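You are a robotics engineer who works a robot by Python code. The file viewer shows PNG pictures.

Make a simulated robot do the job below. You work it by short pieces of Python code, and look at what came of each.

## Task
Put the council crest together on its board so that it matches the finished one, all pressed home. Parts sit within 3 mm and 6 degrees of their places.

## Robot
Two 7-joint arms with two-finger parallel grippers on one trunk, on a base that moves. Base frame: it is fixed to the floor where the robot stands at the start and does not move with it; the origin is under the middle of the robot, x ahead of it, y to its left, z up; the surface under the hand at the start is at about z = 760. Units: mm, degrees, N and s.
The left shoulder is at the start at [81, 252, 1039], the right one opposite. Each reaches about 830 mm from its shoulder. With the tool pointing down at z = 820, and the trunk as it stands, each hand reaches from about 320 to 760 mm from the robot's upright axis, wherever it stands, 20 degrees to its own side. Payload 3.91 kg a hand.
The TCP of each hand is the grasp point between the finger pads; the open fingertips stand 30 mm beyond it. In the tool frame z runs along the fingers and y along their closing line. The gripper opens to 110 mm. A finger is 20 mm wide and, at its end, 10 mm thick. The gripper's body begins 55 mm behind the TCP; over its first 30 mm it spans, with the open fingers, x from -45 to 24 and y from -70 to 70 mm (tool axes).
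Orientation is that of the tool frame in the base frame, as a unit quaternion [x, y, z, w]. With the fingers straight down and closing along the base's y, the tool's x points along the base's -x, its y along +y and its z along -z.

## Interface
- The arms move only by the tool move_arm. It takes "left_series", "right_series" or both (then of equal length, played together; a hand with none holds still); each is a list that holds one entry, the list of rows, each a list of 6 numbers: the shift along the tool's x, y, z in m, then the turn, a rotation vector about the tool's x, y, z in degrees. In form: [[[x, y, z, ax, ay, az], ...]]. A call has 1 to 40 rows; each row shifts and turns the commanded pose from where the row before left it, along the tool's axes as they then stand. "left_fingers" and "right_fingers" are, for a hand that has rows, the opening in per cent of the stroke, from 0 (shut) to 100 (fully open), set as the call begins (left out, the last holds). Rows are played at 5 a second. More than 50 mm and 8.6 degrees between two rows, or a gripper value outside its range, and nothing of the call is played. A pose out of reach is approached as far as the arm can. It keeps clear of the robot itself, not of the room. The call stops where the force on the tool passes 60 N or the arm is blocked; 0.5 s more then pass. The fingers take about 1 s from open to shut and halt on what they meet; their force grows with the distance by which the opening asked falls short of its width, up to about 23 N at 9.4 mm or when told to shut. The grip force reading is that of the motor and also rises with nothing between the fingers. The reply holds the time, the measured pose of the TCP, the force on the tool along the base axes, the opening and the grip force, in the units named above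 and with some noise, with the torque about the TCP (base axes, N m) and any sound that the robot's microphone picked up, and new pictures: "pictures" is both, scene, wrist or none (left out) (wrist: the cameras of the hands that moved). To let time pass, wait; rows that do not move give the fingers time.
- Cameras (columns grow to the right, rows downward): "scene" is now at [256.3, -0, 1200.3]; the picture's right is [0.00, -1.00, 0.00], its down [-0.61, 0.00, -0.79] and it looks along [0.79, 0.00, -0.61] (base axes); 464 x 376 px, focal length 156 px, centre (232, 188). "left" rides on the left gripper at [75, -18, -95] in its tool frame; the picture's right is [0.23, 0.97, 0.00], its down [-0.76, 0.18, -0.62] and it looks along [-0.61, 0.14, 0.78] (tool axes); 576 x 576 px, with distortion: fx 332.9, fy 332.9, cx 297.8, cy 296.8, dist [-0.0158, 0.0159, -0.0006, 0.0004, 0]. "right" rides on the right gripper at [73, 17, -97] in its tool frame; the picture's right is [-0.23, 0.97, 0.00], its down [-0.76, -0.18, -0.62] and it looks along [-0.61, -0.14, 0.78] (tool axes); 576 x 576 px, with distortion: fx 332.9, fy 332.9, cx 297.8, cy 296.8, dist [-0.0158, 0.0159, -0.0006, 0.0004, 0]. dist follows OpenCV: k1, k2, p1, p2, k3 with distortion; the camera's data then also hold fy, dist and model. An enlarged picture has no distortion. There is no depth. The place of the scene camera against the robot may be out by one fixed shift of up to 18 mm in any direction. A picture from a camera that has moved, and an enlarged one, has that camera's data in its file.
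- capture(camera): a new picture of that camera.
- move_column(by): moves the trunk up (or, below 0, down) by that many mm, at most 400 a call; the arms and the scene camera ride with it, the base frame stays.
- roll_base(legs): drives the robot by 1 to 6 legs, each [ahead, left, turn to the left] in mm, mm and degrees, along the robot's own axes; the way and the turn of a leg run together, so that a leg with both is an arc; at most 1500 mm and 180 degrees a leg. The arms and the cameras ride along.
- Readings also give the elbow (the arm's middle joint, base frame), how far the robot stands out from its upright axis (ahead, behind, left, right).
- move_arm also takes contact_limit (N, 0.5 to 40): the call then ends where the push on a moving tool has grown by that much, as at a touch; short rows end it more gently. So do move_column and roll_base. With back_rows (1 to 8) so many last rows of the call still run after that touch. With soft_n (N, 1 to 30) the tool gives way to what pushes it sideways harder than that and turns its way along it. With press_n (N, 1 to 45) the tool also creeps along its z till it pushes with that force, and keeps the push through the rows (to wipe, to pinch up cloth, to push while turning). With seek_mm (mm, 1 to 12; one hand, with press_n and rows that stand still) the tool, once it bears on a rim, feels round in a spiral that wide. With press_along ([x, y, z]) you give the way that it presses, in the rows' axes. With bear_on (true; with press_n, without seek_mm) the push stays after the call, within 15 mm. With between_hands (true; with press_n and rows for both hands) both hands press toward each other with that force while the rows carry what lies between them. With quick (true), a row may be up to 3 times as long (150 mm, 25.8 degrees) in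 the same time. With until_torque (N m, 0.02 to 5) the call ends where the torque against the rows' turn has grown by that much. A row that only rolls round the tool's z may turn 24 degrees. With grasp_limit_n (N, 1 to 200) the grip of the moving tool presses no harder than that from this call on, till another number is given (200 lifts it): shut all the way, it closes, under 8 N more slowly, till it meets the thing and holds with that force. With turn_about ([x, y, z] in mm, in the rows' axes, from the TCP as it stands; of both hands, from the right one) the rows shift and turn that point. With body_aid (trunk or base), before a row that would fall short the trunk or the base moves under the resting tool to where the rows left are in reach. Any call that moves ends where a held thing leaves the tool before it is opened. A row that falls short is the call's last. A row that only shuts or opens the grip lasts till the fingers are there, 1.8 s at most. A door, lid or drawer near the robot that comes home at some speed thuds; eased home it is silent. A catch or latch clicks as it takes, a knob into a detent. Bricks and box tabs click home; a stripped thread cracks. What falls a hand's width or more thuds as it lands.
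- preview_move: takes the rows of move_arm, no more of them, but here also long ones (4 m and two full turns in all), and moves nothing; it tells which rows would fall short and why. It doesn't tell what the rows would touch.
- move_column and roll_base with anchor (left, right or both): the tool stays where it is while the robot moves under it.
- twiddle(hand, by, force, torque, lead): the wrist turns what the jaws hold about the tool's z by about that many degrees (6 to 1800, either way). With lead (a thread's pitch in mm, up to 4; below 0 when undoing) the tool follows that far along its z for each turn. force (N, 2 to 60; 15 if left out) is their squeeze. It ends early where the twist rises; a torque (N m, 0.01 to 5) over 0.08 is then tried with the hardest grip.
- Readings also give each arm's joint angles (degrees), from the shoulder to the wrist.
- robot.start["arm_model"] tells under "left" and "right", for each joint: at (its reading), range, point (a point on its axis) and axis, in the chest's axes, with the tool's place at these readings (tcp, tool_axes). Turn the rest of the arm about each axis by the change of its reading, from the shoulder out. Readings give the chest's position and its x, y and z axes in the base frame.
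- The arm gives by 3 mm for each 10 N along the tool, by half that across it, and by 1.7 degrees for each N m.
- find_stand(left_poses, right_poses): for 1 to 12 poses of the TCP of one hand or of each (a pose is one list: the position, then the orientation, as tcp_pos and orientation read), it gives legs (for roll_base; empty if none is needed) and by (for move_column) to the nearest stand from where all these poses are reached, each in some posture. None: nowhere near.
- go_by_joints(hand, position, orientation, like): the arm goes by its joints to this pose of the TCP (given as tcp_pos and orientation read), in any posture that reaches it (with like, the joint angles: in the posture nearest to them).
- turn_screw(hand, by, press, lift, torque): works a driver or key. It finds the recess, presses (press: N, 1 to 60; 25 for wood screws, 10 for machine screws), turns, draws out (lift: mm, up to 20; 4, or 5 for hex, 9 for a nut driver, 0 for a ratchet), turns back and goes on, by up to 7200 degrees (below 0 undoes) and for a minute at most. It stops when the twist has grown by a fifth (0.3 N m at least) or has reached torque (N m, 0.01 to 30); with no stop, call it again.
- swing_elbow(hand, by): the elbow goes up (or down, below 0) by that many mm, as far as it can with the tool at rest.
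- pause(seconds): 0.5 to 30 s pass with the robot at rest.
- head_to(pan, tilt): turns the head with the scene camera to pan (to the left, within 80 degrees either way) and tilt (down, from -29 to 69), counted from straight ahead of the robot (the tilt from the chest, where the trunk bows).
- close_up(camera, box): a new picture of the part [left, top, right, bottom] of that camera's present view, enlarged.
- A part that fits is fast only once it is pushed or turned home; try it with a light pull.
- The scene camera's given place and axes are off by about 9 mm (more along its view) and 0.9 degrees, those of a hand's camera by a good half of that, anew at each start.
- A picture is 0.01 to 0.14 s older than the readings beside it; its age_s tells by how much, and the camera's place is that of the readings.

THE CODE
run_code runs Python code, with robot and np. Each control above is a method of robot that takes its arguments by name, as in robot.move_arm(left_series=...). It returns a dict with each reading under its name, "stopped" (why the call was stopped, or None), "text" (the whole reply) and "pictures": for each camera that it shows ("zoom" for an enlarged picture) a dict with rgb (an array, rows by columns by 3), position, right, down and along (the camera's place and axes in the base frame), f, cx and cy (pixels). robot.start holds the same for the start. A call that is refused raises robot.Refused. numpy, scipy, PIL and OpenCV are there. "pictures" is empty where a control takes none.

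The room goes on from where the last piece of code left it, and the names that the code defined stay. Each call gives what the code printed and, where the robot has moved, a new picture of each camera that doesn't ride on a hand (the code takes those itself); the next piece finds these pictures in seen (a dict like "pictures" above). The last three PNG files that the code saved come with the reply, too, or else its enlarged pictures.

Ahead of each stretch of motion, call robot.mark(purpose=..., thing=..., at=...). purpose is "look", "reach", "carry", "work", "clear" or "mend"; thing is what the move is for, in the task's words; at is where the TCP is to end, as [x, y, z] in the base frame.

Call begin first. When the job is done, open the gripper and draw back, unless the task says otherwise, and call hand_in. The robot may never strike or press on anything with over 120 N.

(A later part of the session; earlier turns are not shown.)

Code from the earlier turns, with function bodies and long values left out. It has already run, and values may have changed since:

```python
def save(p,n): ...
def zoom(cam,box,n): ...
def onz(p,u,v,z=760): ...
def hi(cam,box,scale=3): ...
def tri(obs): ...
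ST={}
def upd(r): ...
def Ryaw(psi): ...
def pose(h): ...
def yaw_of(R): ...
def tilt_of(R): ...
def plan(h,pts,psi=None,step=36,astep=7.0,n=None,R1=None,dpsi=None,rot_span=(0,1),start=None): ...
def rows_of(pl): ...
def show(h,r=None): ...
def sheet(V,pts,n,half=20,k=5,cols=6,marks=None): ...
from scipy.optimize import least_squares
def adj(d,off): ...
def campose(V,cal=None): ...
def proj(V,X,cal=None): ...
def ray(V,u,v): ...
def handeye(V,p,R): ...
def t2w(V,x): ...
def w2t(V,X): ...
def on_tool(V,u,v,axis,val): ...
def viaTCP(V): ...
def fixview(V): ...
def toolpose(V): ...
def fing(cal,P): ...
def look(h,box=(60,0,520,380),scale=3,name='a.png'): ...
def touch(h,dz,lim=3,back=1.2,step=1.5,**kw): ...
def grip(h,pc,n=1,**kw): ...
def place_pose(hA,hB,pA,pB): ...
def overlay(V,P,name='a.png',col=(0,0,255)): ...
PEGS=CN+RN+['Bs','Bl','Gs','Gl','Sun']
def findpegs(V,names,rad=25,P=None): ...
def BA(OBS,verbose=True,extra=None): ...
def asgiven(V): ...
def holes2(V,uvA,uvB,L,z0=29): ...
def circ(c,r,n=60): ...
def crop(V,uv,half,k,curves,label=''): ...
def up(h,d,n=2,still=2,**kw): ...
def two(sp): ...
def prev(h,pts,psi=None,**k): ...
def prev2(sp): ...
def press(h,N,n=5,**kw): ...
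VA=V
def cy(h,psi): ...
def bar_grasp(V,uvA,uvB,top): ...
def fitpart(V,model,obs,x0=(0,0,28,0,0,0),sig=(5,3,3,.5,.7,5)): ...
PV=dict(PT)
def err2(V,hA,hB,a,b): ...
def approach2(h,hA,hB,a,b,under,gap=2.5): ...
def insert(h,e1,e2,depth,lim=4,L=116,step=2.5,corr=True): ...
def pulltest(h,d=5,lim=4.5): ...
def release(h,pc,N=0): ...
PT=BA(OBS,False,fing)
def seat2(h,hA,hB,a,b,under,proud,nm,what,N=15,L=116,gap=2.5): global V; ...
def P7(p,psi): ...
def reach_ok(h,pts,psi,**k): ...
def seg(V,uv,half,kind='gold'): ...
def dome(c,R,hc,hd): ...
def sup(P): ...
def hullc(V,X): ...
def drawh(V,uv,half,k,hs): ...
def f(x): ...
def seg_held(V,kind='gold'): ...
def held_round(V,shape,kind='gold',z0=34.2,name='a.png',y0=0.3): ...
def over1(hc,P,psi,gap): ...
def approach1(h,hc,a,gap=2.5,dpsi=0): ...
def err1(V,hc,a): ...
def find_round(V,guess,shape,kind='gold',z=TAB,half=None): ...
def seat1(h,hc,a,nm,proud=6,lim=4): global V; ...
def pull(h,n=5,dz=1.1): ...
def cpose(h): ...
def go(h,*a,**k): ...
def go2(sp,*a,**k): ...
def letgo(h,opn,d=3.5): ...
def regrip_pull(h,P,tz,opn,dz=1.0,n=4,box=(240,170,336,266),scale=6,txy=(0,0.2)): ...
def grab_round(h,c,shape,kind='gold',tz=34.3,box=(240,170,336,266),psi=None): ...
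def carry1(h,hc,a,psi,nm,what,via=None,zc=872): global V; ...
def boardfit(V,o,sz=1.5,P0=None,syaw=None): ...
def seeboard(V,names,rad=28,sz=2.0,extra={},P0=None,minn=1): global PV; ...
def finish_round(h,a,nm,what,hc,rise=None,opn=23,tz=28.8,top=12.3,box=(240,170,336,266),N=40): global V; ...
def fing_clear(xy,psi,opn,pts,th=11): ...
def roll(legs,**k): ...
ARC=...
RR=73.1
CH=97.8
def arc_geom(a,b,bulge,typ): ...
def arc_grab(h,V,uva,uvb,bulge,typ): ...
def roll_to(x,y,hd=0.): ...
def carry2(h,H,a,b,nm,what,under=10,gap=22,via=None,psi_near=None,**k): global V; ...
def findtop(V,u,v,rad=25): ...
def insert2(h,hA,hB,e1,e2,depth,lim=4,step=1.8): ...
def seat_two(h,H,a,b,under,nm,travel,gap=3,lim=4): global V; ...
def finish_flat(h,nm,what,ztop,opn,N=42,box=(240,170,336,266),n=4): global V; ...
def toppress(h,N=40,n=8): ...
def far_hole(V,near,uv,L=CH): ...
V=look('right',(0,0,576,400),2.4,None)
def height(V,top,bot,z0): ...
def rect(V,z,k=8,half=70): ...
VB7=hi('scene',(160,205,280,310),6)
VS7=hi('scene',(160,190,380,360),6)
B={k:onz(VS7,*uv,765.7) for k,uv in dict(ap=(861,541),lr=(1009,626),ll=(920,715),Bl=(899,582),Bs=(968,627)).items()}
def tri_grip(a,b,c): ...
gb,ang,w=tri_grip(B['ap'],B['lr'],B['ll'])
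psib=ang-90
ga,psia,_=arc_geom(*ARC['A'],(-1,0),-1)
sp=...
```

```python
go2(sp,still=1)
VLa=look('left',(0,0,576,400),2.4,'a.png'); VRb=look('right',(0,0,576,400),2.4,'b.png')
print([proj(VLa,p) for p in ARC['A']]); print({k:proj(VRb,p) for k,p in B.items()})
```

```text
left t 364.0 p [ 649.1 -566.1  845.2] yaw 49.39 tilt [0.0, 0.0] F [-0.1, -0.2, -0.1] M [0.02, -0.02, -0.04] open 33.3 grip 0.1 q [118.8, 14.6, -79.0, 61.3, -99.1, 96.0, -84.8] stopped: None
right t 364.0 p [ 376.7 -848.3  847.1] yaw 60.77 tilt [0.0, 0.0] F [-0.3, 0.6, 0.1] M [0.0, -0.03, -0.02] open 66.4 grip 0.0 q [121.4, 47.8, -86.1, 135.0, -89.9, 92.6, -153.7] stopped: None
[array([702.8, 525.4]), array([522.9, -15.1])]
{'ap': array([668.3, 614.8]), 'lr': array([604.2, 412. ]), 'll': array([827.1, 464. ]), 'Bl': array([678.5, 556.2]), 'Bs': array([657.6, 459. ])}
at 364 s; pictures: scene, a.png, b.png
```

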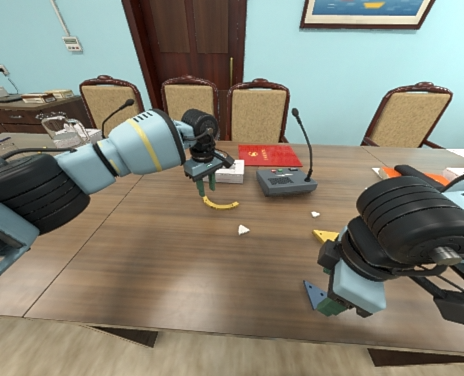

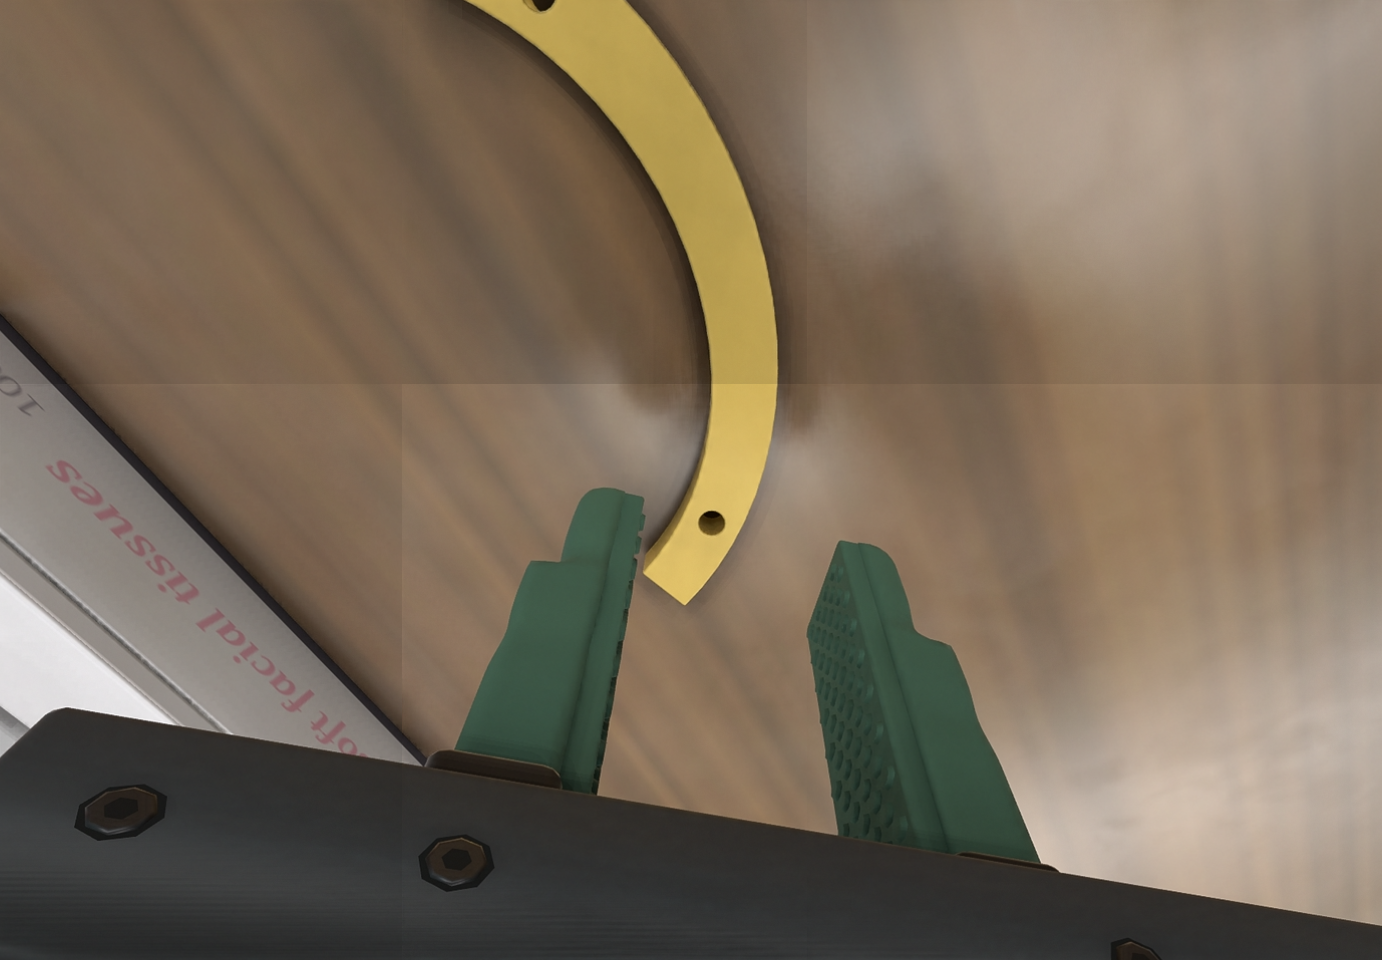

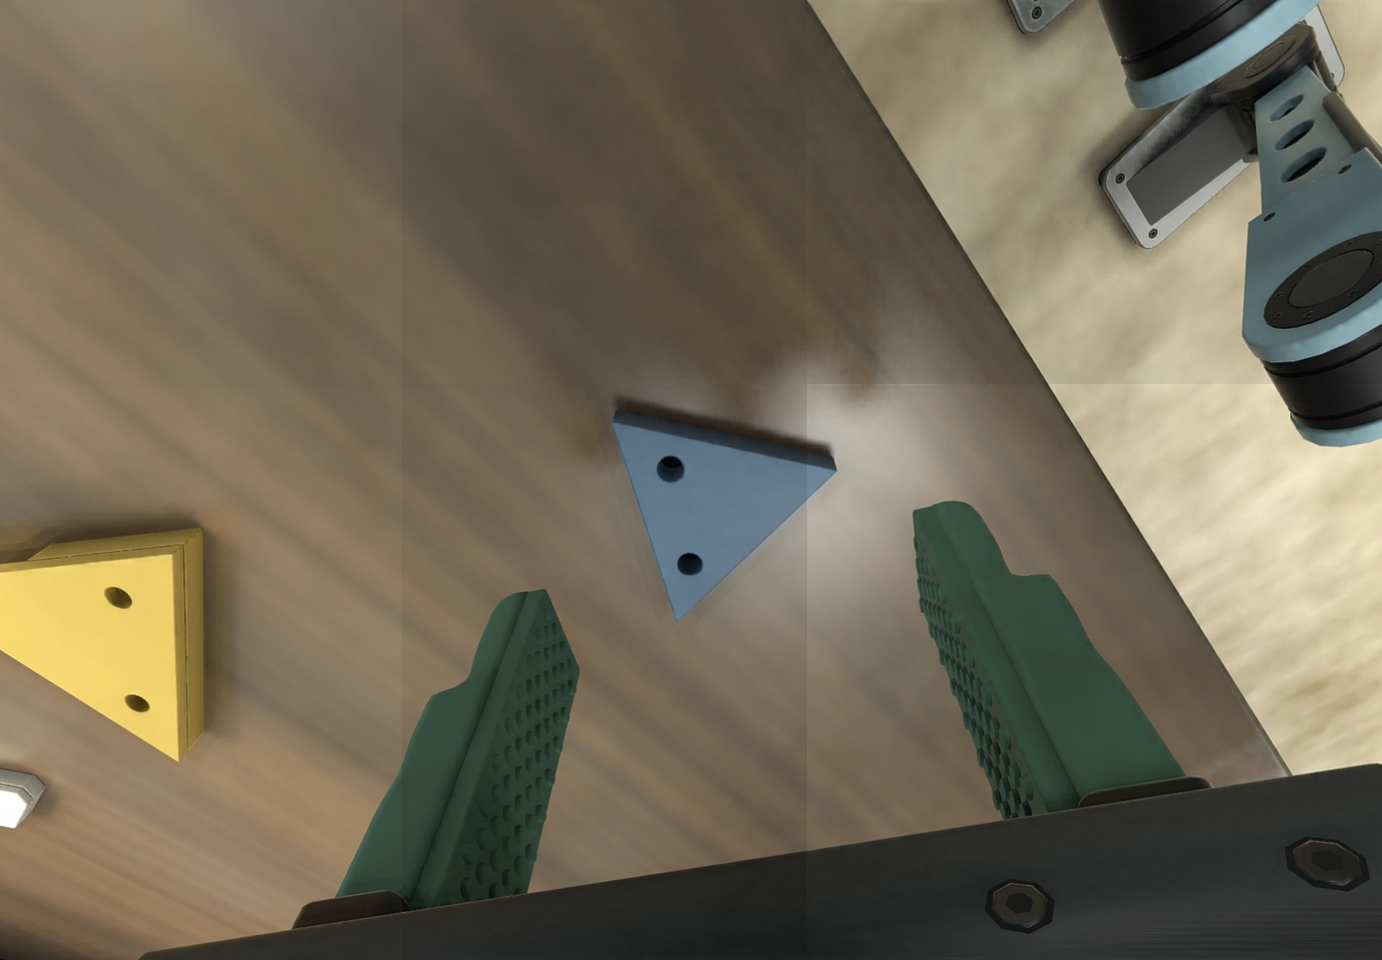

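```python
for d in (30,28,26,24):
    out=[]
    for a in (np.degrees(np.arcsin(CH/2/RR))-d, -np.degrees(np.arcsin(CH/2/RR))-d):
        x=np.array([-RR*np.sin(np.radians(a)),-RR*(1-np.cos(np.radians(a))),24.3]); out.append((np.round(x,1).tolist(),np.round(proj(VLa,t2w(VLa,x))).tolist()))
    print(d,out)
print('finger edges',[np.round(proj(VLa,t2w(VLa,np.array([x,-7.5,z])))).tolist() for x,z in((10,32.7),(-10,32.7),(10,0),(-10,0))])
An=onz(VLa,711.5,522.7,767.6); print(An, onz(VLa,539,-6,767.6))
Bp=dict(ap=(678,621),lr=(613,422),ll=(837,470),Bl=(690,564),Bs=(670.5,469))
sheet(VRb,Bp,'c.png',half=22,k=6,cols=5)
B={k:onz(VRb,*uv,765.6) for k,uv in Bp.items()}
print(B, [np.linalg.norm(B[a]-B[b]) for a,b in (('ap','lr'),('lr','ll'),('ll','ap'),('Bl','Bs'))])
print(tri_grip(B['ap'],B['lr'],B['ll']))
save(VA,'a.png')
```

```text
30 [([-15.2, -1.6, 24.3], [703.0, 654.0]), ([69.5, -50.5, 24.3], [437.0, -47.0])]
28 [([-17.7, -2.2, 24.3], [697.0, 664.0]), ([68.7, -48.1, 24.3], [459.0, -30.0])]
26 [([-20.1, -2.8, 24.3], [691.0, 674.0]), ([67.8, -45.7, 24.3], [480.0, -13.0])]
24 [([-22.6, -3.6, 24.3], [684.0, 684.0]), ([66.8, -43.4, 24.3], [501.0, 5.0])]
finger edges [[702.0, 501.0], [679.0, 600.0], [698.0, 599.0], [670.0, 709.0]]
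[ 658.7 -556.   767.6] [ 640.6 -650.9  767.6]
{'ap': array([ 411.6, -830.2,  765.6]), 'lr': array([ 386. , -877.3,  765.6]), 'll': array([ 355.8, -834.6,  765.6]), 'Bl': array([ 397.7, -840.1,  765.6]), 'Bs': array([ 384.1, -860.9,  765.6])} [np.float64(53.545733699564316), np.float64(52.260852997378635), np.float64(55.9006752328263), np.float64(24.789020810856506)]
(array([ 376.4, -845.8]), np.float64(151.49473518879307), np.float64(46.88006336289577))
at 364 s; pictures: c.png, a.png
```

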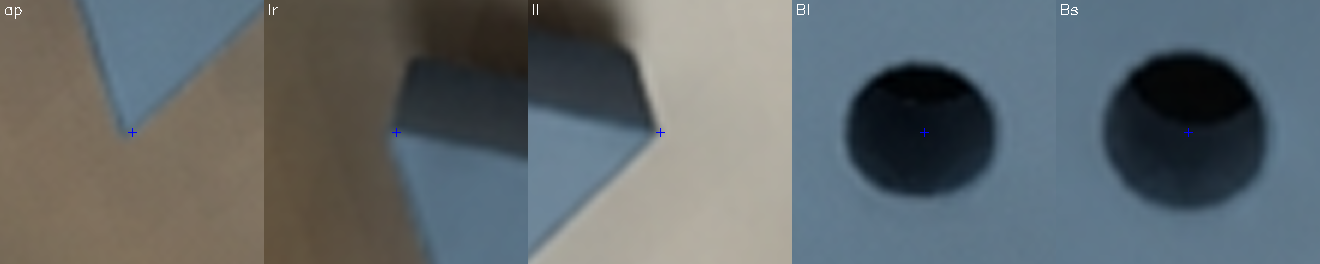

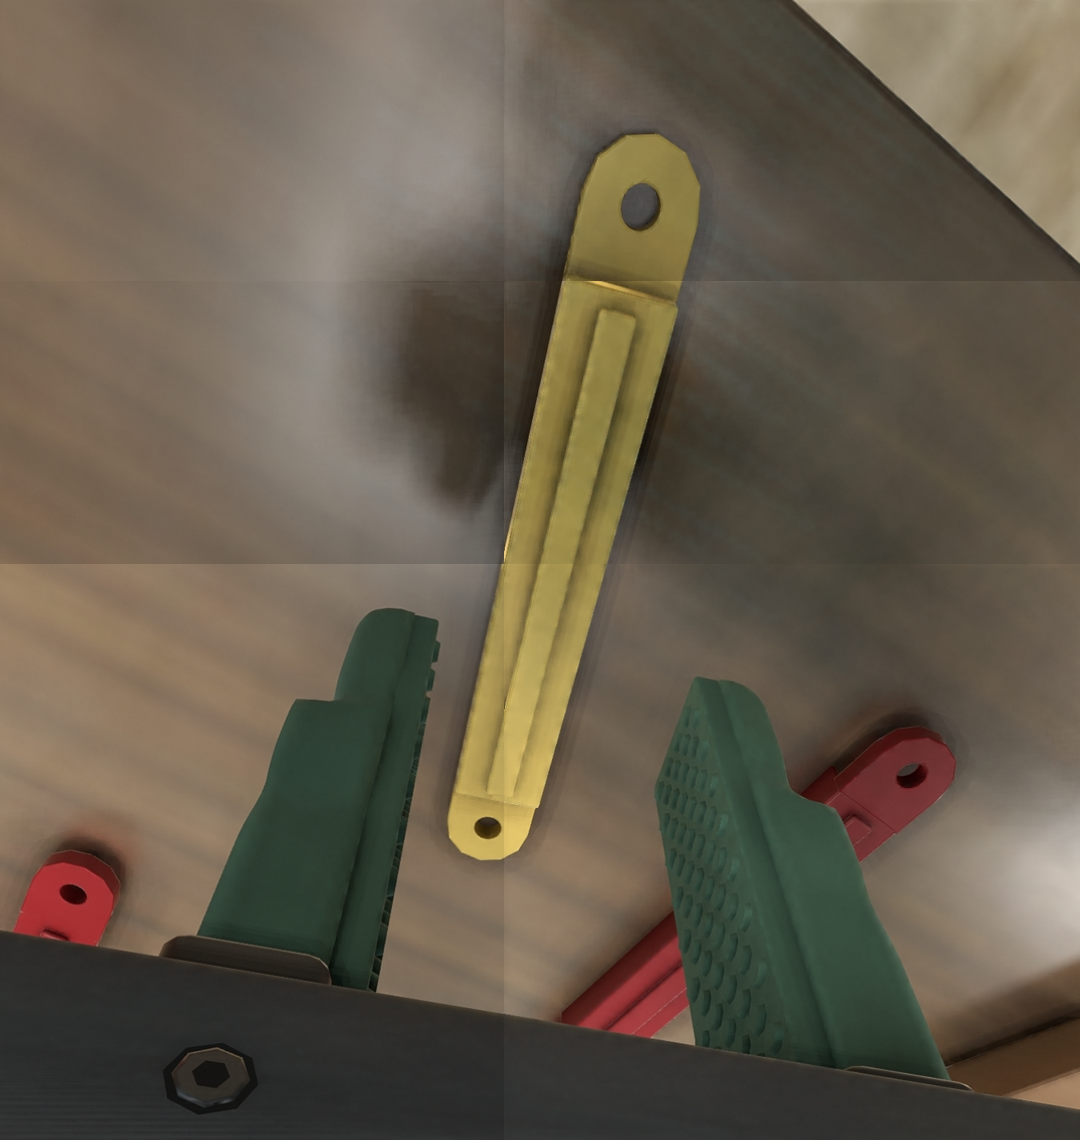

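```python
def arc_geom2(a,b,bulge,typ,off=30):
    m=(a+b)/2; d=(a-b)[:2]/np.linalg.norm((a-b)[:2]); n=np.array([-d[1],d[0]])
    if n@np.array(bulge)<0: n=-n
    O=m[:2]-n*np.sqrt(RR**2-(CH/2)**2); mid=np.degrees(np.arctan2(n[1],n[0])); g=mid+off*typ
    return O+RR*np.array([np.cos(np.radians(g)),np.sin(np.radians(g))]),(g+90*typ+180)%360-180
Af=onz(VLa,539,-8,767.6); Af=An+(Af-An)/np.linalg.norm(Af-An)*CH
ga,psia=arc_geom2(An,Af,(-1,0),-1,24.5); print(ga,psia)
gb,ang,w=tri_grip(B['ap'],B['lr'],B['ll']); psib=ang-90
robot.mark(purpose='reach',thing='last ring arc and blue mountain',at=[ga[0],ga[1],792])
sp={'left':dict(pts=[(ga[0],ga[1],815),(ga[0],ga[1],792.1)],psi=cy('left',psia),k=dict(step=22,rot_span=(0,0.7))),'right':dict(pts=[(gb[0],gb[1],815),(gb[0],gb[1],792.1)],psi=cy('right',psib),k=dict(step=22,rot_span=(0,0.7)))}
go2(sp,still=1)
r=upd(robot.move_arm(left_series=[[[0.]*6]],right_series=[[[0.]*6]],left_fingers=0.,right_fingers=0.)); show('left',r); show('right',r)
VLa2=look('left',(0,0,576,400),2.4,'a.png'); VRb2=look('right',(0,0,576,400),2.4,'b.png')
```

```text
[ 643.2 -571.9] 54.6182336209159
left t 365.5 p [ 645.  -572.6  792.2] yaw 54.26 tilt [-0.1, -0.05] F [-0.2, 0.5, 0.1] M [0.0, -0.02, 0.0] open 33.3 grip 0.1 q [113.3, 14.0, -80.9, 61.0, -102.0, 90.9, -79.5] stopped: None
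right t 365.5 p [ 375.1 -846.1  792.2] yaw 61.18 tilt [0.06, -0.1] F [0.4, -0.1, 0.5] M [0.02, -0.03, -0.02] open 66.4 grip 0.0 q [114.1, 47.4, -91.4, 133.9, -100.6, 88.4, -154.7] stopped: None
left t 366.6 p [ 645.  -572.6  791.9] yaw 54.26 tilt [-0.1, -0.05] F [-0.5, 0.0, 0.0] M [-0.03, 0.03, 0.0] open 12.9 grip 23.1 q [113.3, 14.0, -80.9, 61.1, -102.0, 90.9, -79.4] stopped: None
right t 366.6 p [ 375.2 -846.1  792.1] yaw 61.18 tilt [0.06, -0.1] F [-0.6, -0.4, 0.2] M [-0.01, -0.01, 0.03] open 46.8 grip 23.0 q [114.1, 47.5, -91.4, 133.8, -100.7, 88.4, -154.8] stopped: None
at 367 s; pictures: scene, a.png, b.png
```

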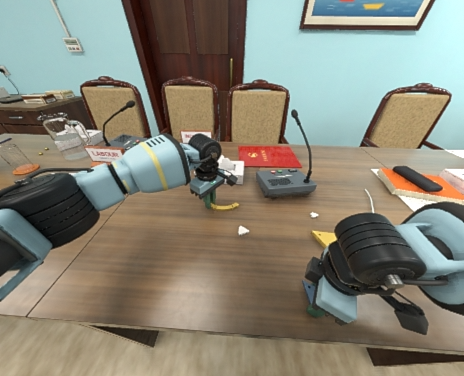

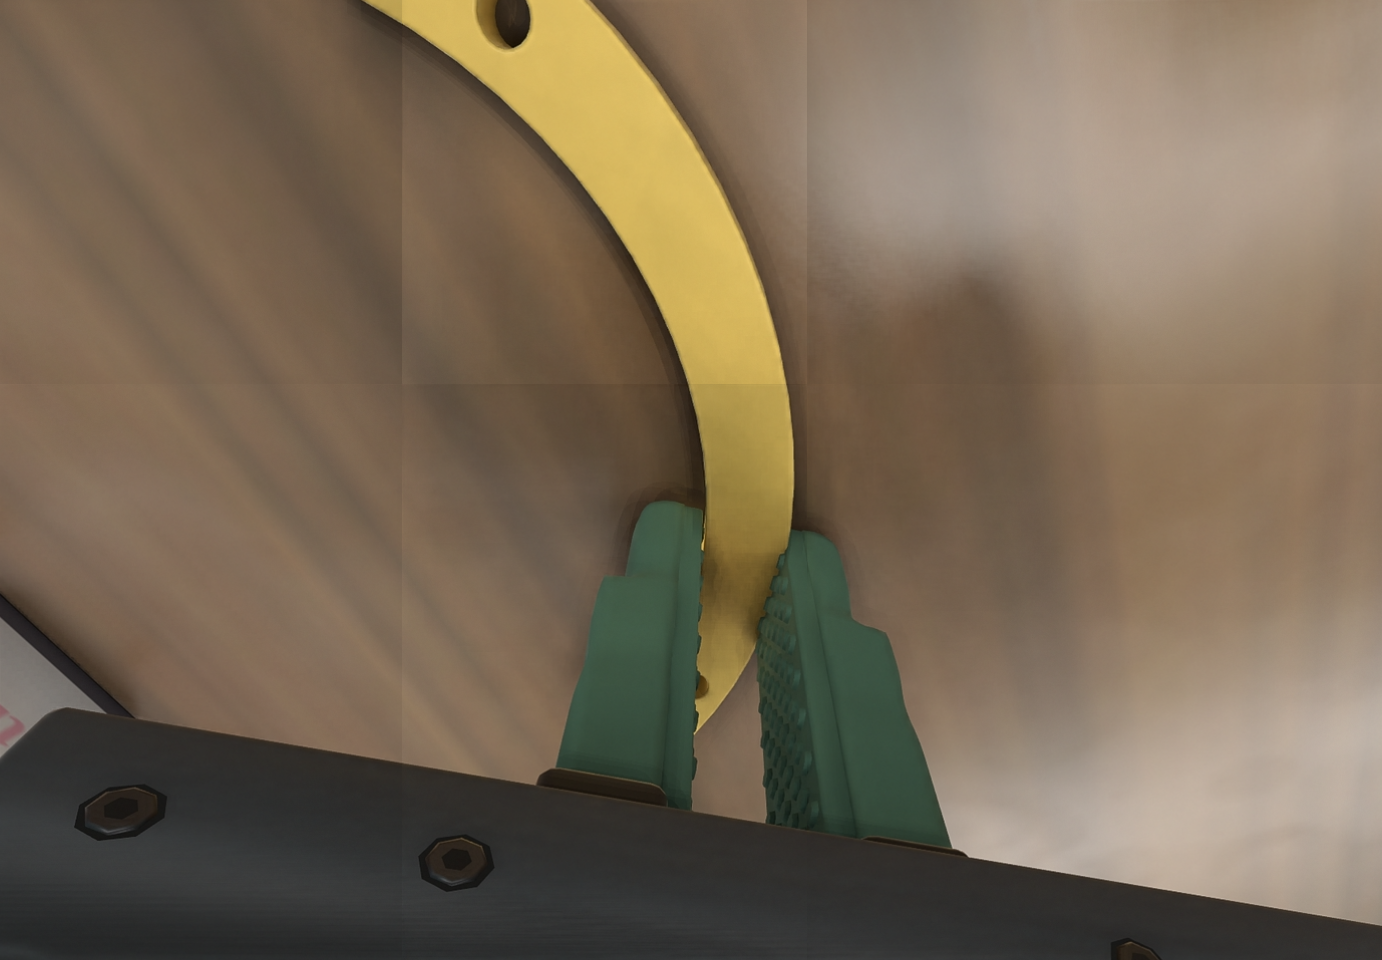

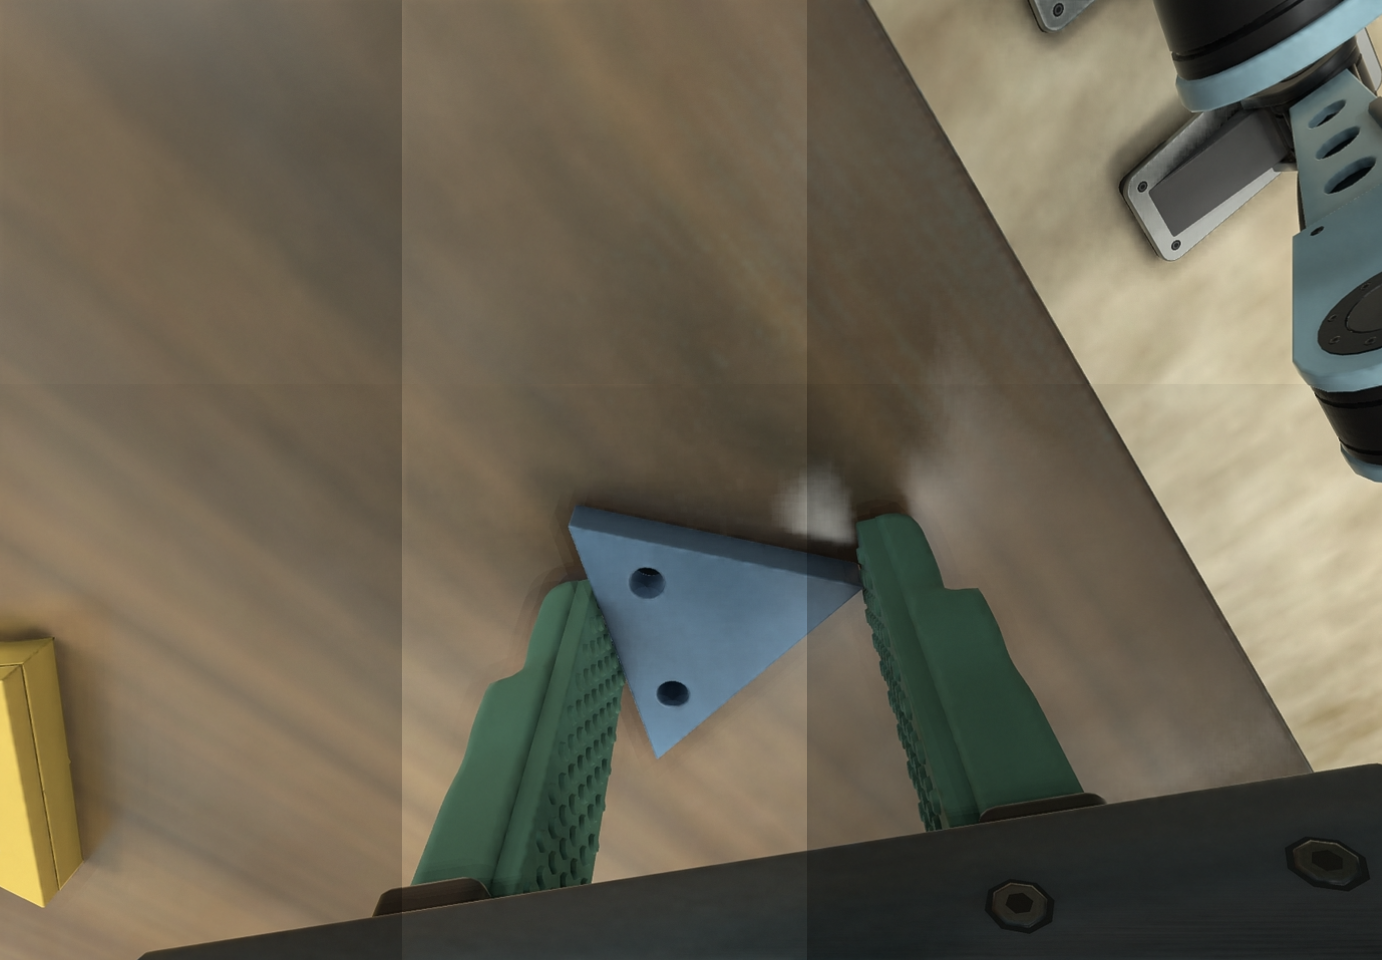

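```python
pl,pr=pose('left')[0],pose('right')[0]; by=ST['robot x, y, heading'][1]
robot.mark(purpose='carry',thing='blue mountain and last ring arc',at=[452,217,810])
sp={'left':dict(pts=[(pl[0]-6,pl[1]+5,845),(560,-490,890),(459,by+265,900)],psi=35),'right':dict(pts=[(pr[0]+2,pr[1]+2,840),(432,by-110,885)],psi=40)}
prev2(sp); go2(sp)
roll_to(0,200,0)
VLa3=look('left',(0,0,576,400),2.4,None); VRb3=look('right',(0,0,576,400),2.4,'b.png')
HB=dict(ap=(657.5,758),lr=(568.5,526),Bl=(673,693),Bs=(647,583))
sheet(VRb3,HB,'c.png',half=26,k=5,cols=4)
sheet(VLa3,dict(n=(694,686),f=(503,15)),'a.png',half=40,k=5,cols=2)
```

```text
every row is in reach
left t 369.3 p [ 458.7 -410.1  902.6] yaw 35.17 tilt [0.36, -0.01] F [0.1, 0.1, -0.2] M [0.02, -0.01, -0.02] open 12.9 grip 23.0 q [115.7, 56.7, -70.6, 119.1, -87.5, 103.1, -82.7] stopped: None
right t 369.3 p [ 431.6 -786.   884. ] yaw 40.24 tilt [-0.04, 0.11] F [-1.2, 0.2, -0.3] M [0.0, -0.01, -0.02] open 46.8 grip 23.3 q [123.8, 34.1, -83.7, 119.1, -86.6, 95.5, -135.2] stopped: None
left t 377.1 p [452.2 469.7 902. ] yaw 35.53 tilt [0.22, 0.07] F [-0.2, 0.0, -0.3] M [0.01, 0.01, 0.01] open 12.9 grip 23.2 q [115.7, 56.6, -70.7, 119.0, -87.6, 103.1, -82.6] stopped: None
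right t 377.1 p [427.8  93.3 883.9] yaw 40.60 tilt [-0.15, 0.07] F [0.1, 0.3, -0.1] M [-0.03, 0.02, 0.0] open 46.8 grip 23.3 q [123.8, 34.1, -83.7, 119.0, -86.6, 95.5, -135.3] stopped: None
[1.8, 205.2, 0.0] [61.8, 204.6, 1049.4]
at 377 s; pictures: scene, b.png, c.png, a.png
```

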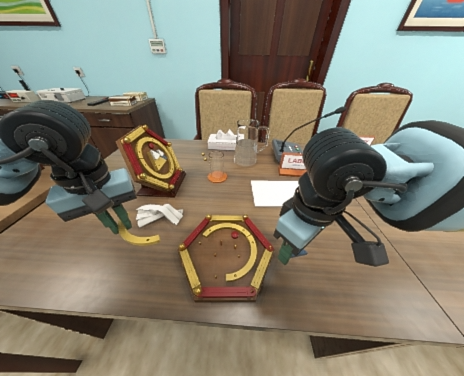

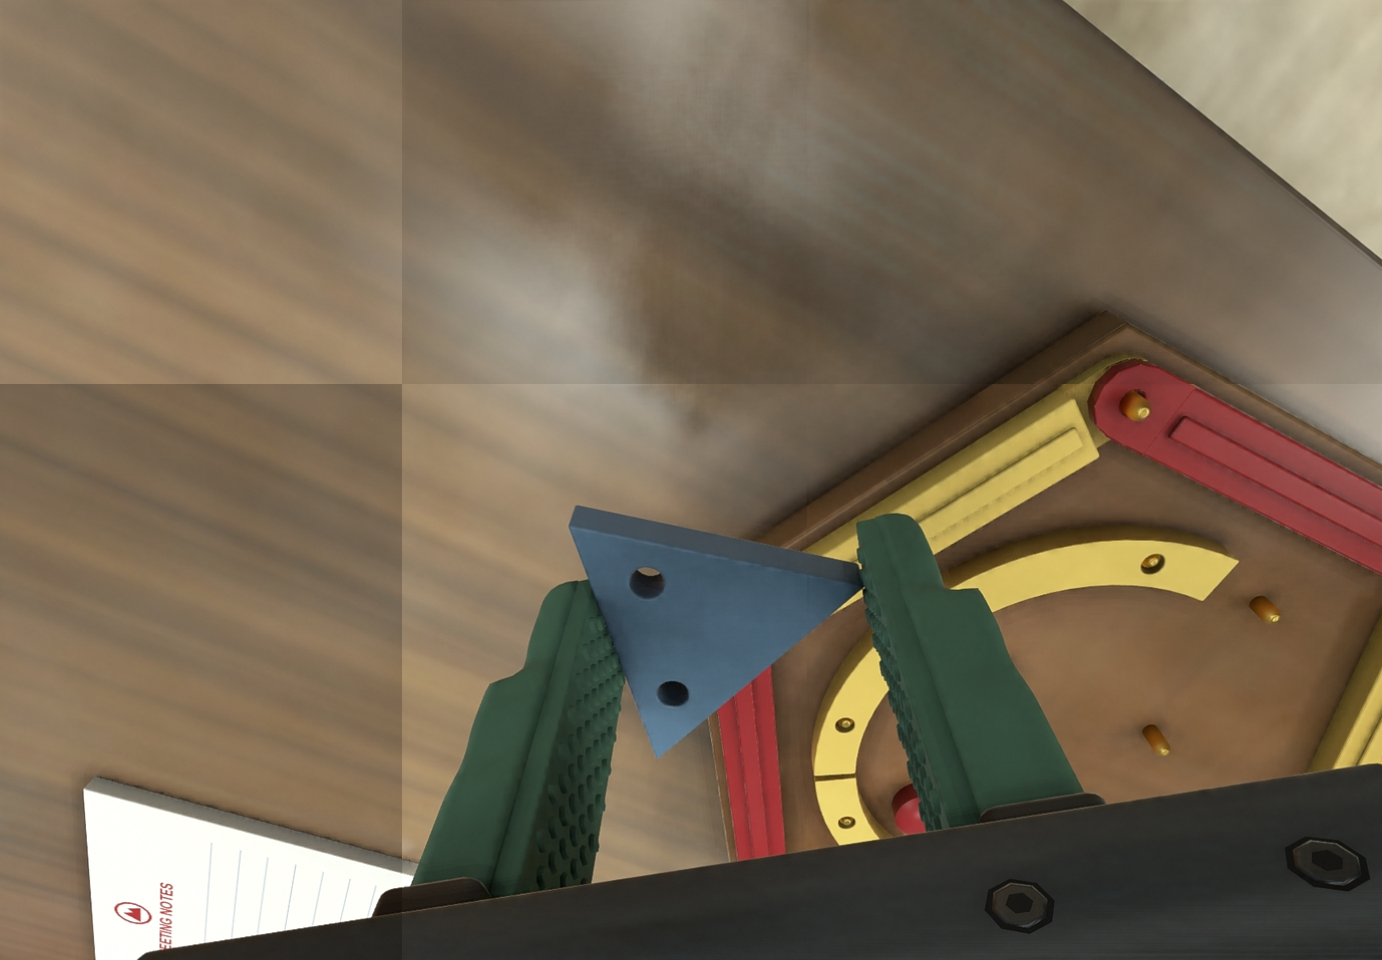

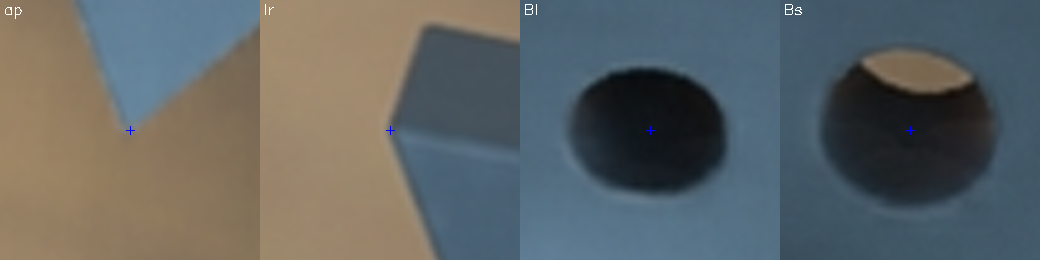

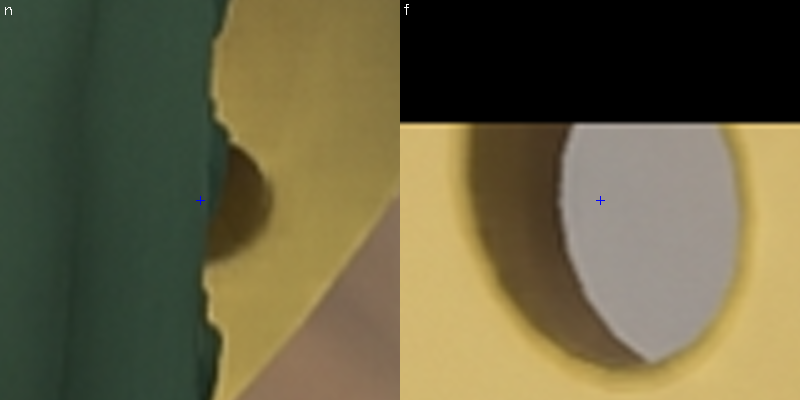

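```python
for z in (25.5,26.5,27.5):
    a,b=on_tool(VRb3,672.6,693,2,z),on_tool(VRb3,646.8,582.8,2,z); print(z,a,b,np.linalg.norm(a-b),on_tool(VRb3,657.5,758,2,z),on_tool(VRb3,568.5,526,2,z),[on_tool(VRb3,575.8,505,2,z+t) for t in (7,8)])
HBl=[on_tool(VRb3,672.6,693,2,26.6),on_tool(VRb3,646.8,582.8,2,26.6)]
xy,psi=place_pose(HBl[0],HBl[1],PT['Bl'],PT['Bs']); print(xy,psi)
print(dict(zip(['Gs','Gl','Sun','Ra','Rf','Rb'],fing_clear(xy,psi,54,[PT[k] for k in ['Gs','Gl','Sun','Ra','Rf','Rb']]).round(1))))
# arc: fit rim points of both holes
def rimfit(V,pts,z,x0,r0=3.2,sr=0.15):
    P=np.array([on_tool(V,u,v,2,z)[:2] for u,v in pts])
    s=least_squares(lambda x:np.r_[(np.linalg.norm(P-x[:2],axis=1)-x[2])/0.15,(x[2]-r0)/sr],[x0[0],x0[1],r0]); return np.r_[s.x[:2],z],s.x[2]
fp=[(503+(u-600)/5,15+(v-200)/5) for u,v in [(462,130),(463,190),(478,260),(520,335),(580,372),(640,375),(700,340),(738,270),(746,200),(735,130)]]
npts=[(694+(u-200)/5,686+(v-200)/5) for u,v in [(235,146),(262,170),(273,200),(262,235),(238,255),(210,263)]]
f,rf=rimfit(VLa3,fp,24.4,(67,-43),3.2,1); n,rn=rimfit(VLa3,npts,24.3,(-22,-3),rf,0.05); print(f,rf,n,rn,np.linalg.norm(f-n))
```

```text
25.5 [-15.5 -15.7  25.5] [  8.9 -13.8  25.5] 24.475485696335372 [-31.  -23.2  25.5] [ 22.2 -23.5  25.5] [array([ 22.8, -23. ,  32.5]), array([ 22.4, -23.3,  33.5])]
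26.5 [-16.2 -15.9  26.5] [  8.4 -14.   26.5] 24.67221782437287 [-31.9 -23.5  26.5] [ 21.8 -23.8  26.5] [array([ 22.4, -23.3,  33.5]), array([ 22. , -23.6,  34.5])]
27.5 [-16.9 -16.2  27.5] [  7.9 -14.2  27.5] 24.868949952410382 [-32.7 -23.8  27.5] [ 21.4 -24.1  27.5] [array([ 22. , -23.6,  34.5]), array([ 21.7, -23.9,  35.5])]
[449.8 217.5] 29.451511880428313
{'Gs': np.float64(10.6), 'Gl': np.float64(32.9), 'Sun': np.float64(41.2), 'Ra': np.float64(38.1), 'Rf': np.float64(26.0), 'Rb': np.float64(26.8)}
[ 66.1 -43.   24.4] 3.2715941407719957 [-22.8  -2.2  24.3] 3.257457667517011 97.76309836540926
at 377 s; pictures: none, as the robot has not moved
```

```python
HA=[n,f]
nm=['Ca','Cf','Rb','Rc','Gs','Gl']
print(carry2('right',HBl,'Bl','Bs',nm,'blue mountain',under=8,gap=16,via=[(438,150,878)]))
```

```text
right t 378.7 p [448.5 216.  841. ] yaw 29.32 tilt [0.11, 0.03] F [0.1, 0.6, -0.1] M [0.0, 0.01, 0.0] open 46.8 grip 23.0 q [120.1, 12.2, -87.6, 100.6, -93.1, 92.3, -121.0] stopped: None
board shift [-1.08, 0.75, 0.63, 0.02, -0.0, 0.04] res {'Cf': [-0.2, 0.1], 'Rb': [-0.0, 0.3], 'Gl': [0.3, -0.5]}
peg minus hole (tool): [-1.3  2.  24.6] [-1.4  1.9 31.1]
Cb (np.float64(1341.2), np.float64(182.5)); Cc (np.float64(1261.5), np.float64(734.4)); Cd (np.float64(886.2), np.float64(948.1)); Ce (np.float64(503.0), np.float64(893.3)); Cf (np.float64(242.0), np.float64(537.0)); Ra (np.float64(780.3), np.float64(265.6)); Rb (np.float64(1023.6), np.float64(328.4)); Rc (np.float64(1050.7), np.float64(730.6)); Rd (np.float64(908.9), np.float64(822.8)); Re (np.float64(555.3), np.float64(764.1)); Rf (np.float64(473.0), np.float64(622.1)); Bs (np.float64(667.9), np.float64(513.7)); Bl (np.float64(687.8), np.float64(629.3)); Gs (np.float64(942.8), np.float64(588.1)); Gl (np.float64(839.3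), np.float64(714.3)); Sun (np.float64(658.5), np.float64(736.8)); hA (np.float64(672.6), np.float64(693.0)); hB (np.float64(646.8), np.float64(582.8)); 
True
at 379 s; pictures: scene, a.png
```

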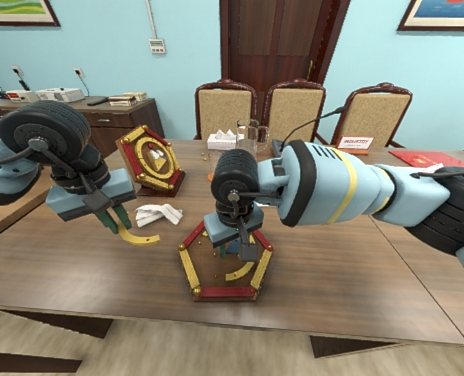

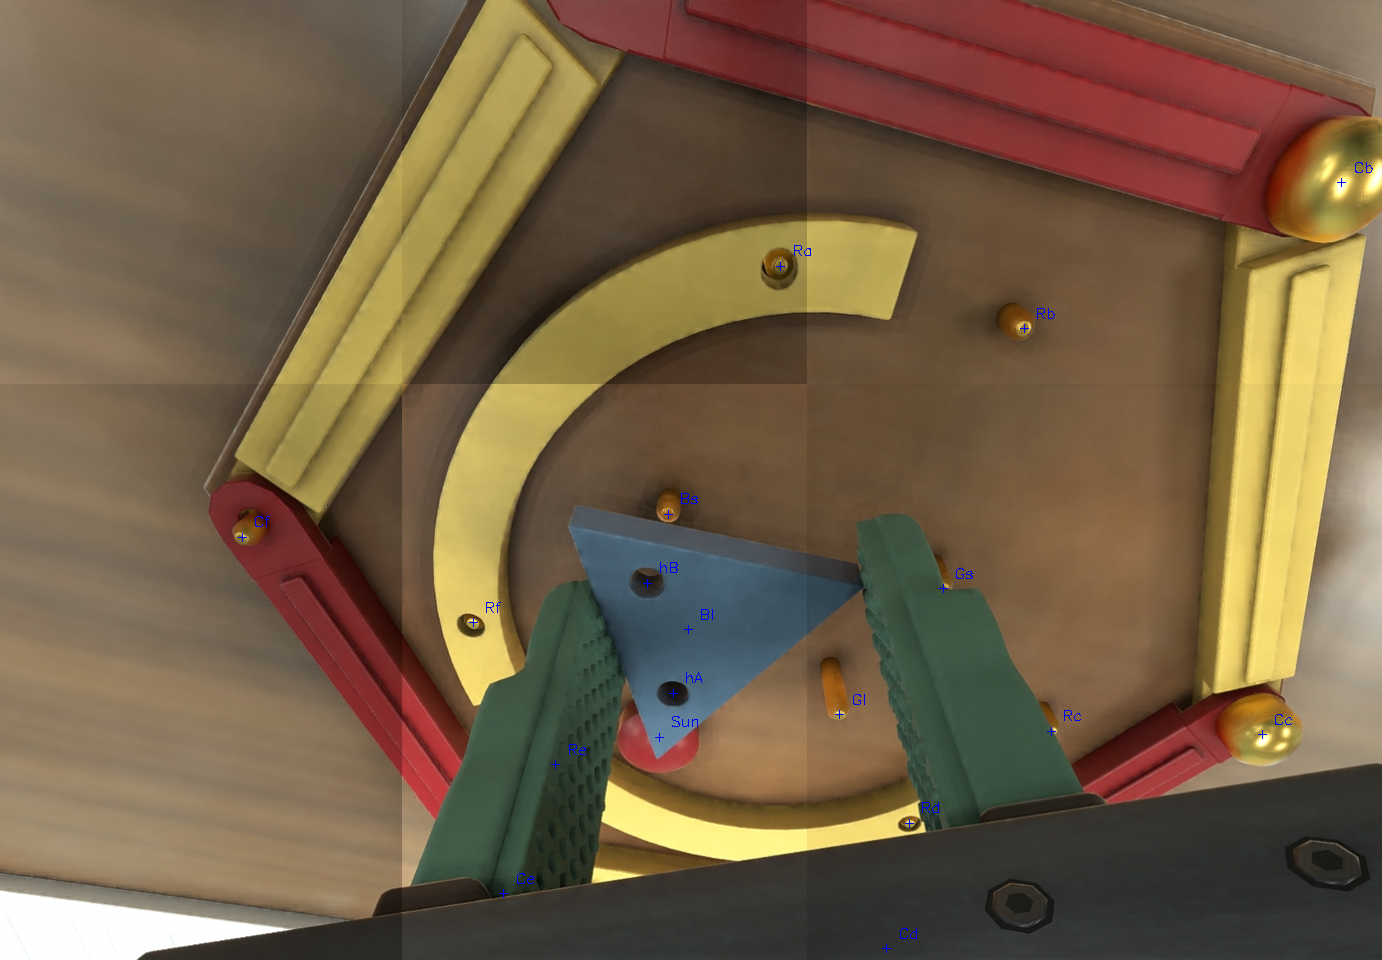

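```python
e=seat_two('right',HBl,'Bl','Bs',8,['Cf','Rb','Gl','Gs'],13.8)
```

```text
right t 379.8 p [449.3 218.3 827. ] yaw 29.32 tilt [-0.03, 0.11] F [0.1, -0.2, 0.1] M [0.03, -0.03, -0.01] open 46.8 grip 23.1 q [119.0, 12.0, -88.6, 100.3, -94.4, 91.2, -121.1] stopped: None
board shift [0.76, 0.8, -1.04, 0.01, 0.0, -0.07] res {'Cf': [-0.2, -0.0], 'Rb': [-0.1, 0.1], 'Gl': [0.3, -0.1]}
peg minus hole (tool): [-0.6  0.5 11.6] [-0.7  0.5 18.1]
right t 382.9 p [448.5 219.6 811.1] yaw 29.32 tilt [0.0, 0.0] F [-0.4, 0.5, 0.0] M [-0.02, -0.05, 0.02] open 46.8 grip 22.6 q [117.4, 11.8, -89.9, 99.8, -96.2, 89.9, -121.3] stopped: stopped in row 13 (right hand): the force on the tool changed by as much as was asked; the commanded pose now lies on the row's line, as far along as the tool got
   sank 15.9
board shift [-0.96, 0.11, 1.5, 0.02, 0.01, -0.02] res {'Cf': [-0.2, -0.1], 'Rb': [-0.2, 0.2], 'Gl': [0.6, -0.3]}
peg minus hole (tool): [ 0.2 -0.4 -5.7] [ 0.1 -0.5  0.7]
at 383 s; pictures: scene, a.png
```

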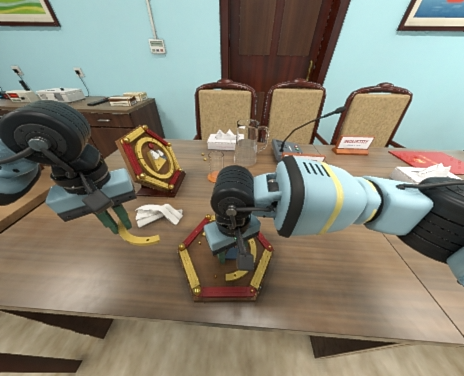

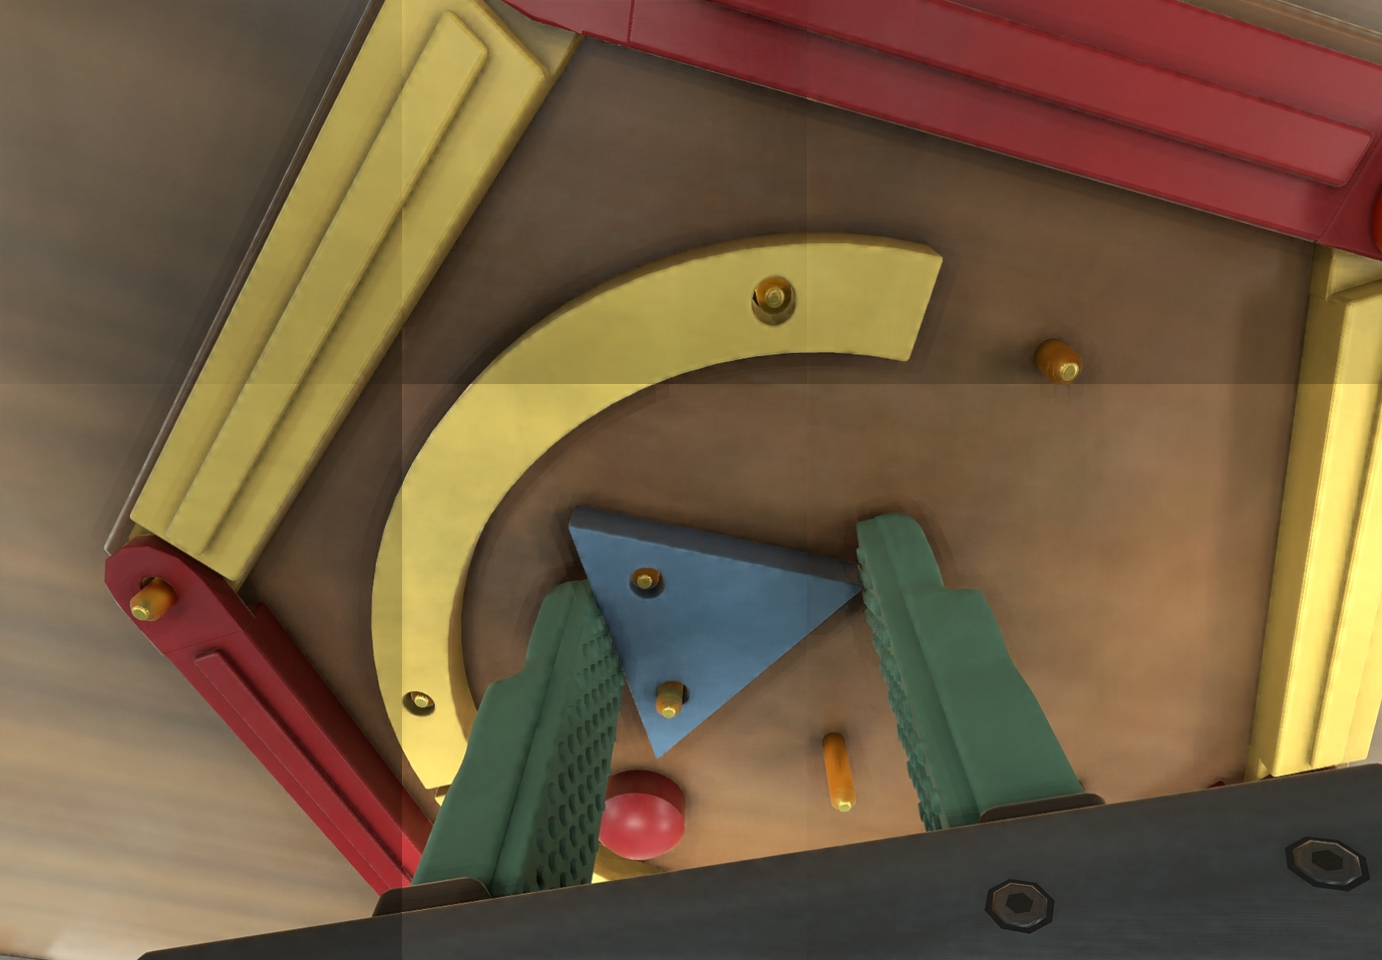

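```python
VBlue=V; PBlue=dict(PV)
PT.update({k:PV[k] for k in PEGS})
robot.mark(purpose='work',thing='press the blue mountain home',at=pose('right')[0].tolist())
press('right',15,5)
robot.mark(purpose='clear',thing='blue mountain',at=[440,-90,905])
release('right',50,15)
p=pose('right')[0]
pts=[(p[0],p[1],850),(p[0]-4,p[1]-70,888),(440,-90,905)]
if reach_ok('right',pts,-25,rot_span=(0.15,1)): go('right',pts,-25,rot_span=(0.15,1))
xy,psi=place_pose(HA[0],HA[1],PT['Rc'],PT['Rb']); print(xy,psi)
```

```text
right t 384.1 p [448.4 219.6 811. ] yaw 29.43 tilt [0.06, -0.22] F [-0.9, -2.4, 15.5] M [-0.13, 0.02, -0.05] open 46.8 grip 23.3 q [117.4, 11.7, -89.9, 99.7, -96.4, 89.9, -121.3] stopped: None
right t 384.8 p [448.8 218.5 808.7] yaw 29.80 tilt [0.06, -0.22] F [-0.1, -0.7, -0.5] M [-0.01, 0.01, 0.0] open 54.6 grip 0.0 q [117.3, 11.9, -89.9, 100.0, -96.4, 89.8, -121.7] stopped: None
right t 387.9 p [439.8 -88.8 904.9] yaw -25.18 tilt [0.06, -0.25] F [0.7, -0.4, -0.6] M [0.01, 0.01, 0.03] open 54.6 grip 0.1 q [122.7, 63.1, -78.9, 121.3, -85.1, 99.1, -96.1] stopped: None
[454.8 308. ] 8.4619467471027
at 388 s; pictures: scene
```

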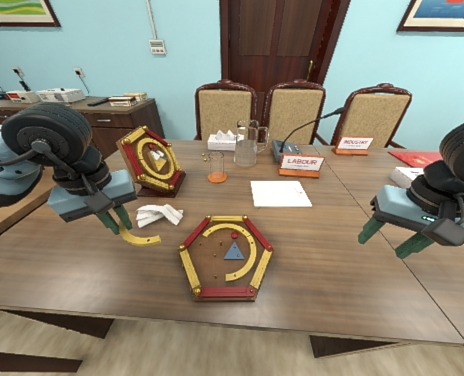

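```python
nm=['Ca','Cf','Gs','Gl','Bl','Bs']
print(carry2('left',HA,'Rc','Rb',nm,'lower left ring arc',under=10,gap=22,via=[(453,390,885)]))
```

```text
left t 389.7 p [454.4 307.3 840.2] yaw 8.26 tilt [-0.1, -0.24] F [0.1, -0.3, -0.2] M [0.02, -0.01, 0.02] open 12.9 grip 23.4 q [111.1, 30.7, -77.7, 112.8, -97.8, 99.6, -91.5] stopped: None
board shift [0.8, -0.76, -1.23, 0.02, -0.02, -0.02] res {'Gs': [0.8, 0.7], 'Gl': [-0.2, -0.6], 'Bl': [0.8, -0.9], 'Bs': [-2.0, 0.7]}
peg minus hole (tool): [-1.  -0.3 32.3] [-1.1 -0.6 31.8]
Cc (np.float64(913.0), np.float64(618.5)); Cd (np.float64(553.5), np.float64(859.6)); Ce (np.float64(87.2), np.float64(760.7)); Rb (np.float64(545.3), np.float64(36.5)); Rc (np.float64(693.1), np.float64(602.5)); Rd (np.float64(557.8), np.float64(709.0)); Re (np.float64(121.3), np.float64(600.2)); Bs (np.float64(171.0), np.float64(263.7)); Bl (np.float64(217.0), np.float64(421.1)); Gs (np.float64(520.0), np.float64(396.2)); Gl (np.float64(412.8), np.float64(546.7)); Sun (np.float64(245.7), np.float64(577.1)); hA (np.float64(691.0), np.float64(686.0)); hB (np.float64(503.5), np.float64(13.7)); 
True
at 390 s; pictures: scene, a.png
```

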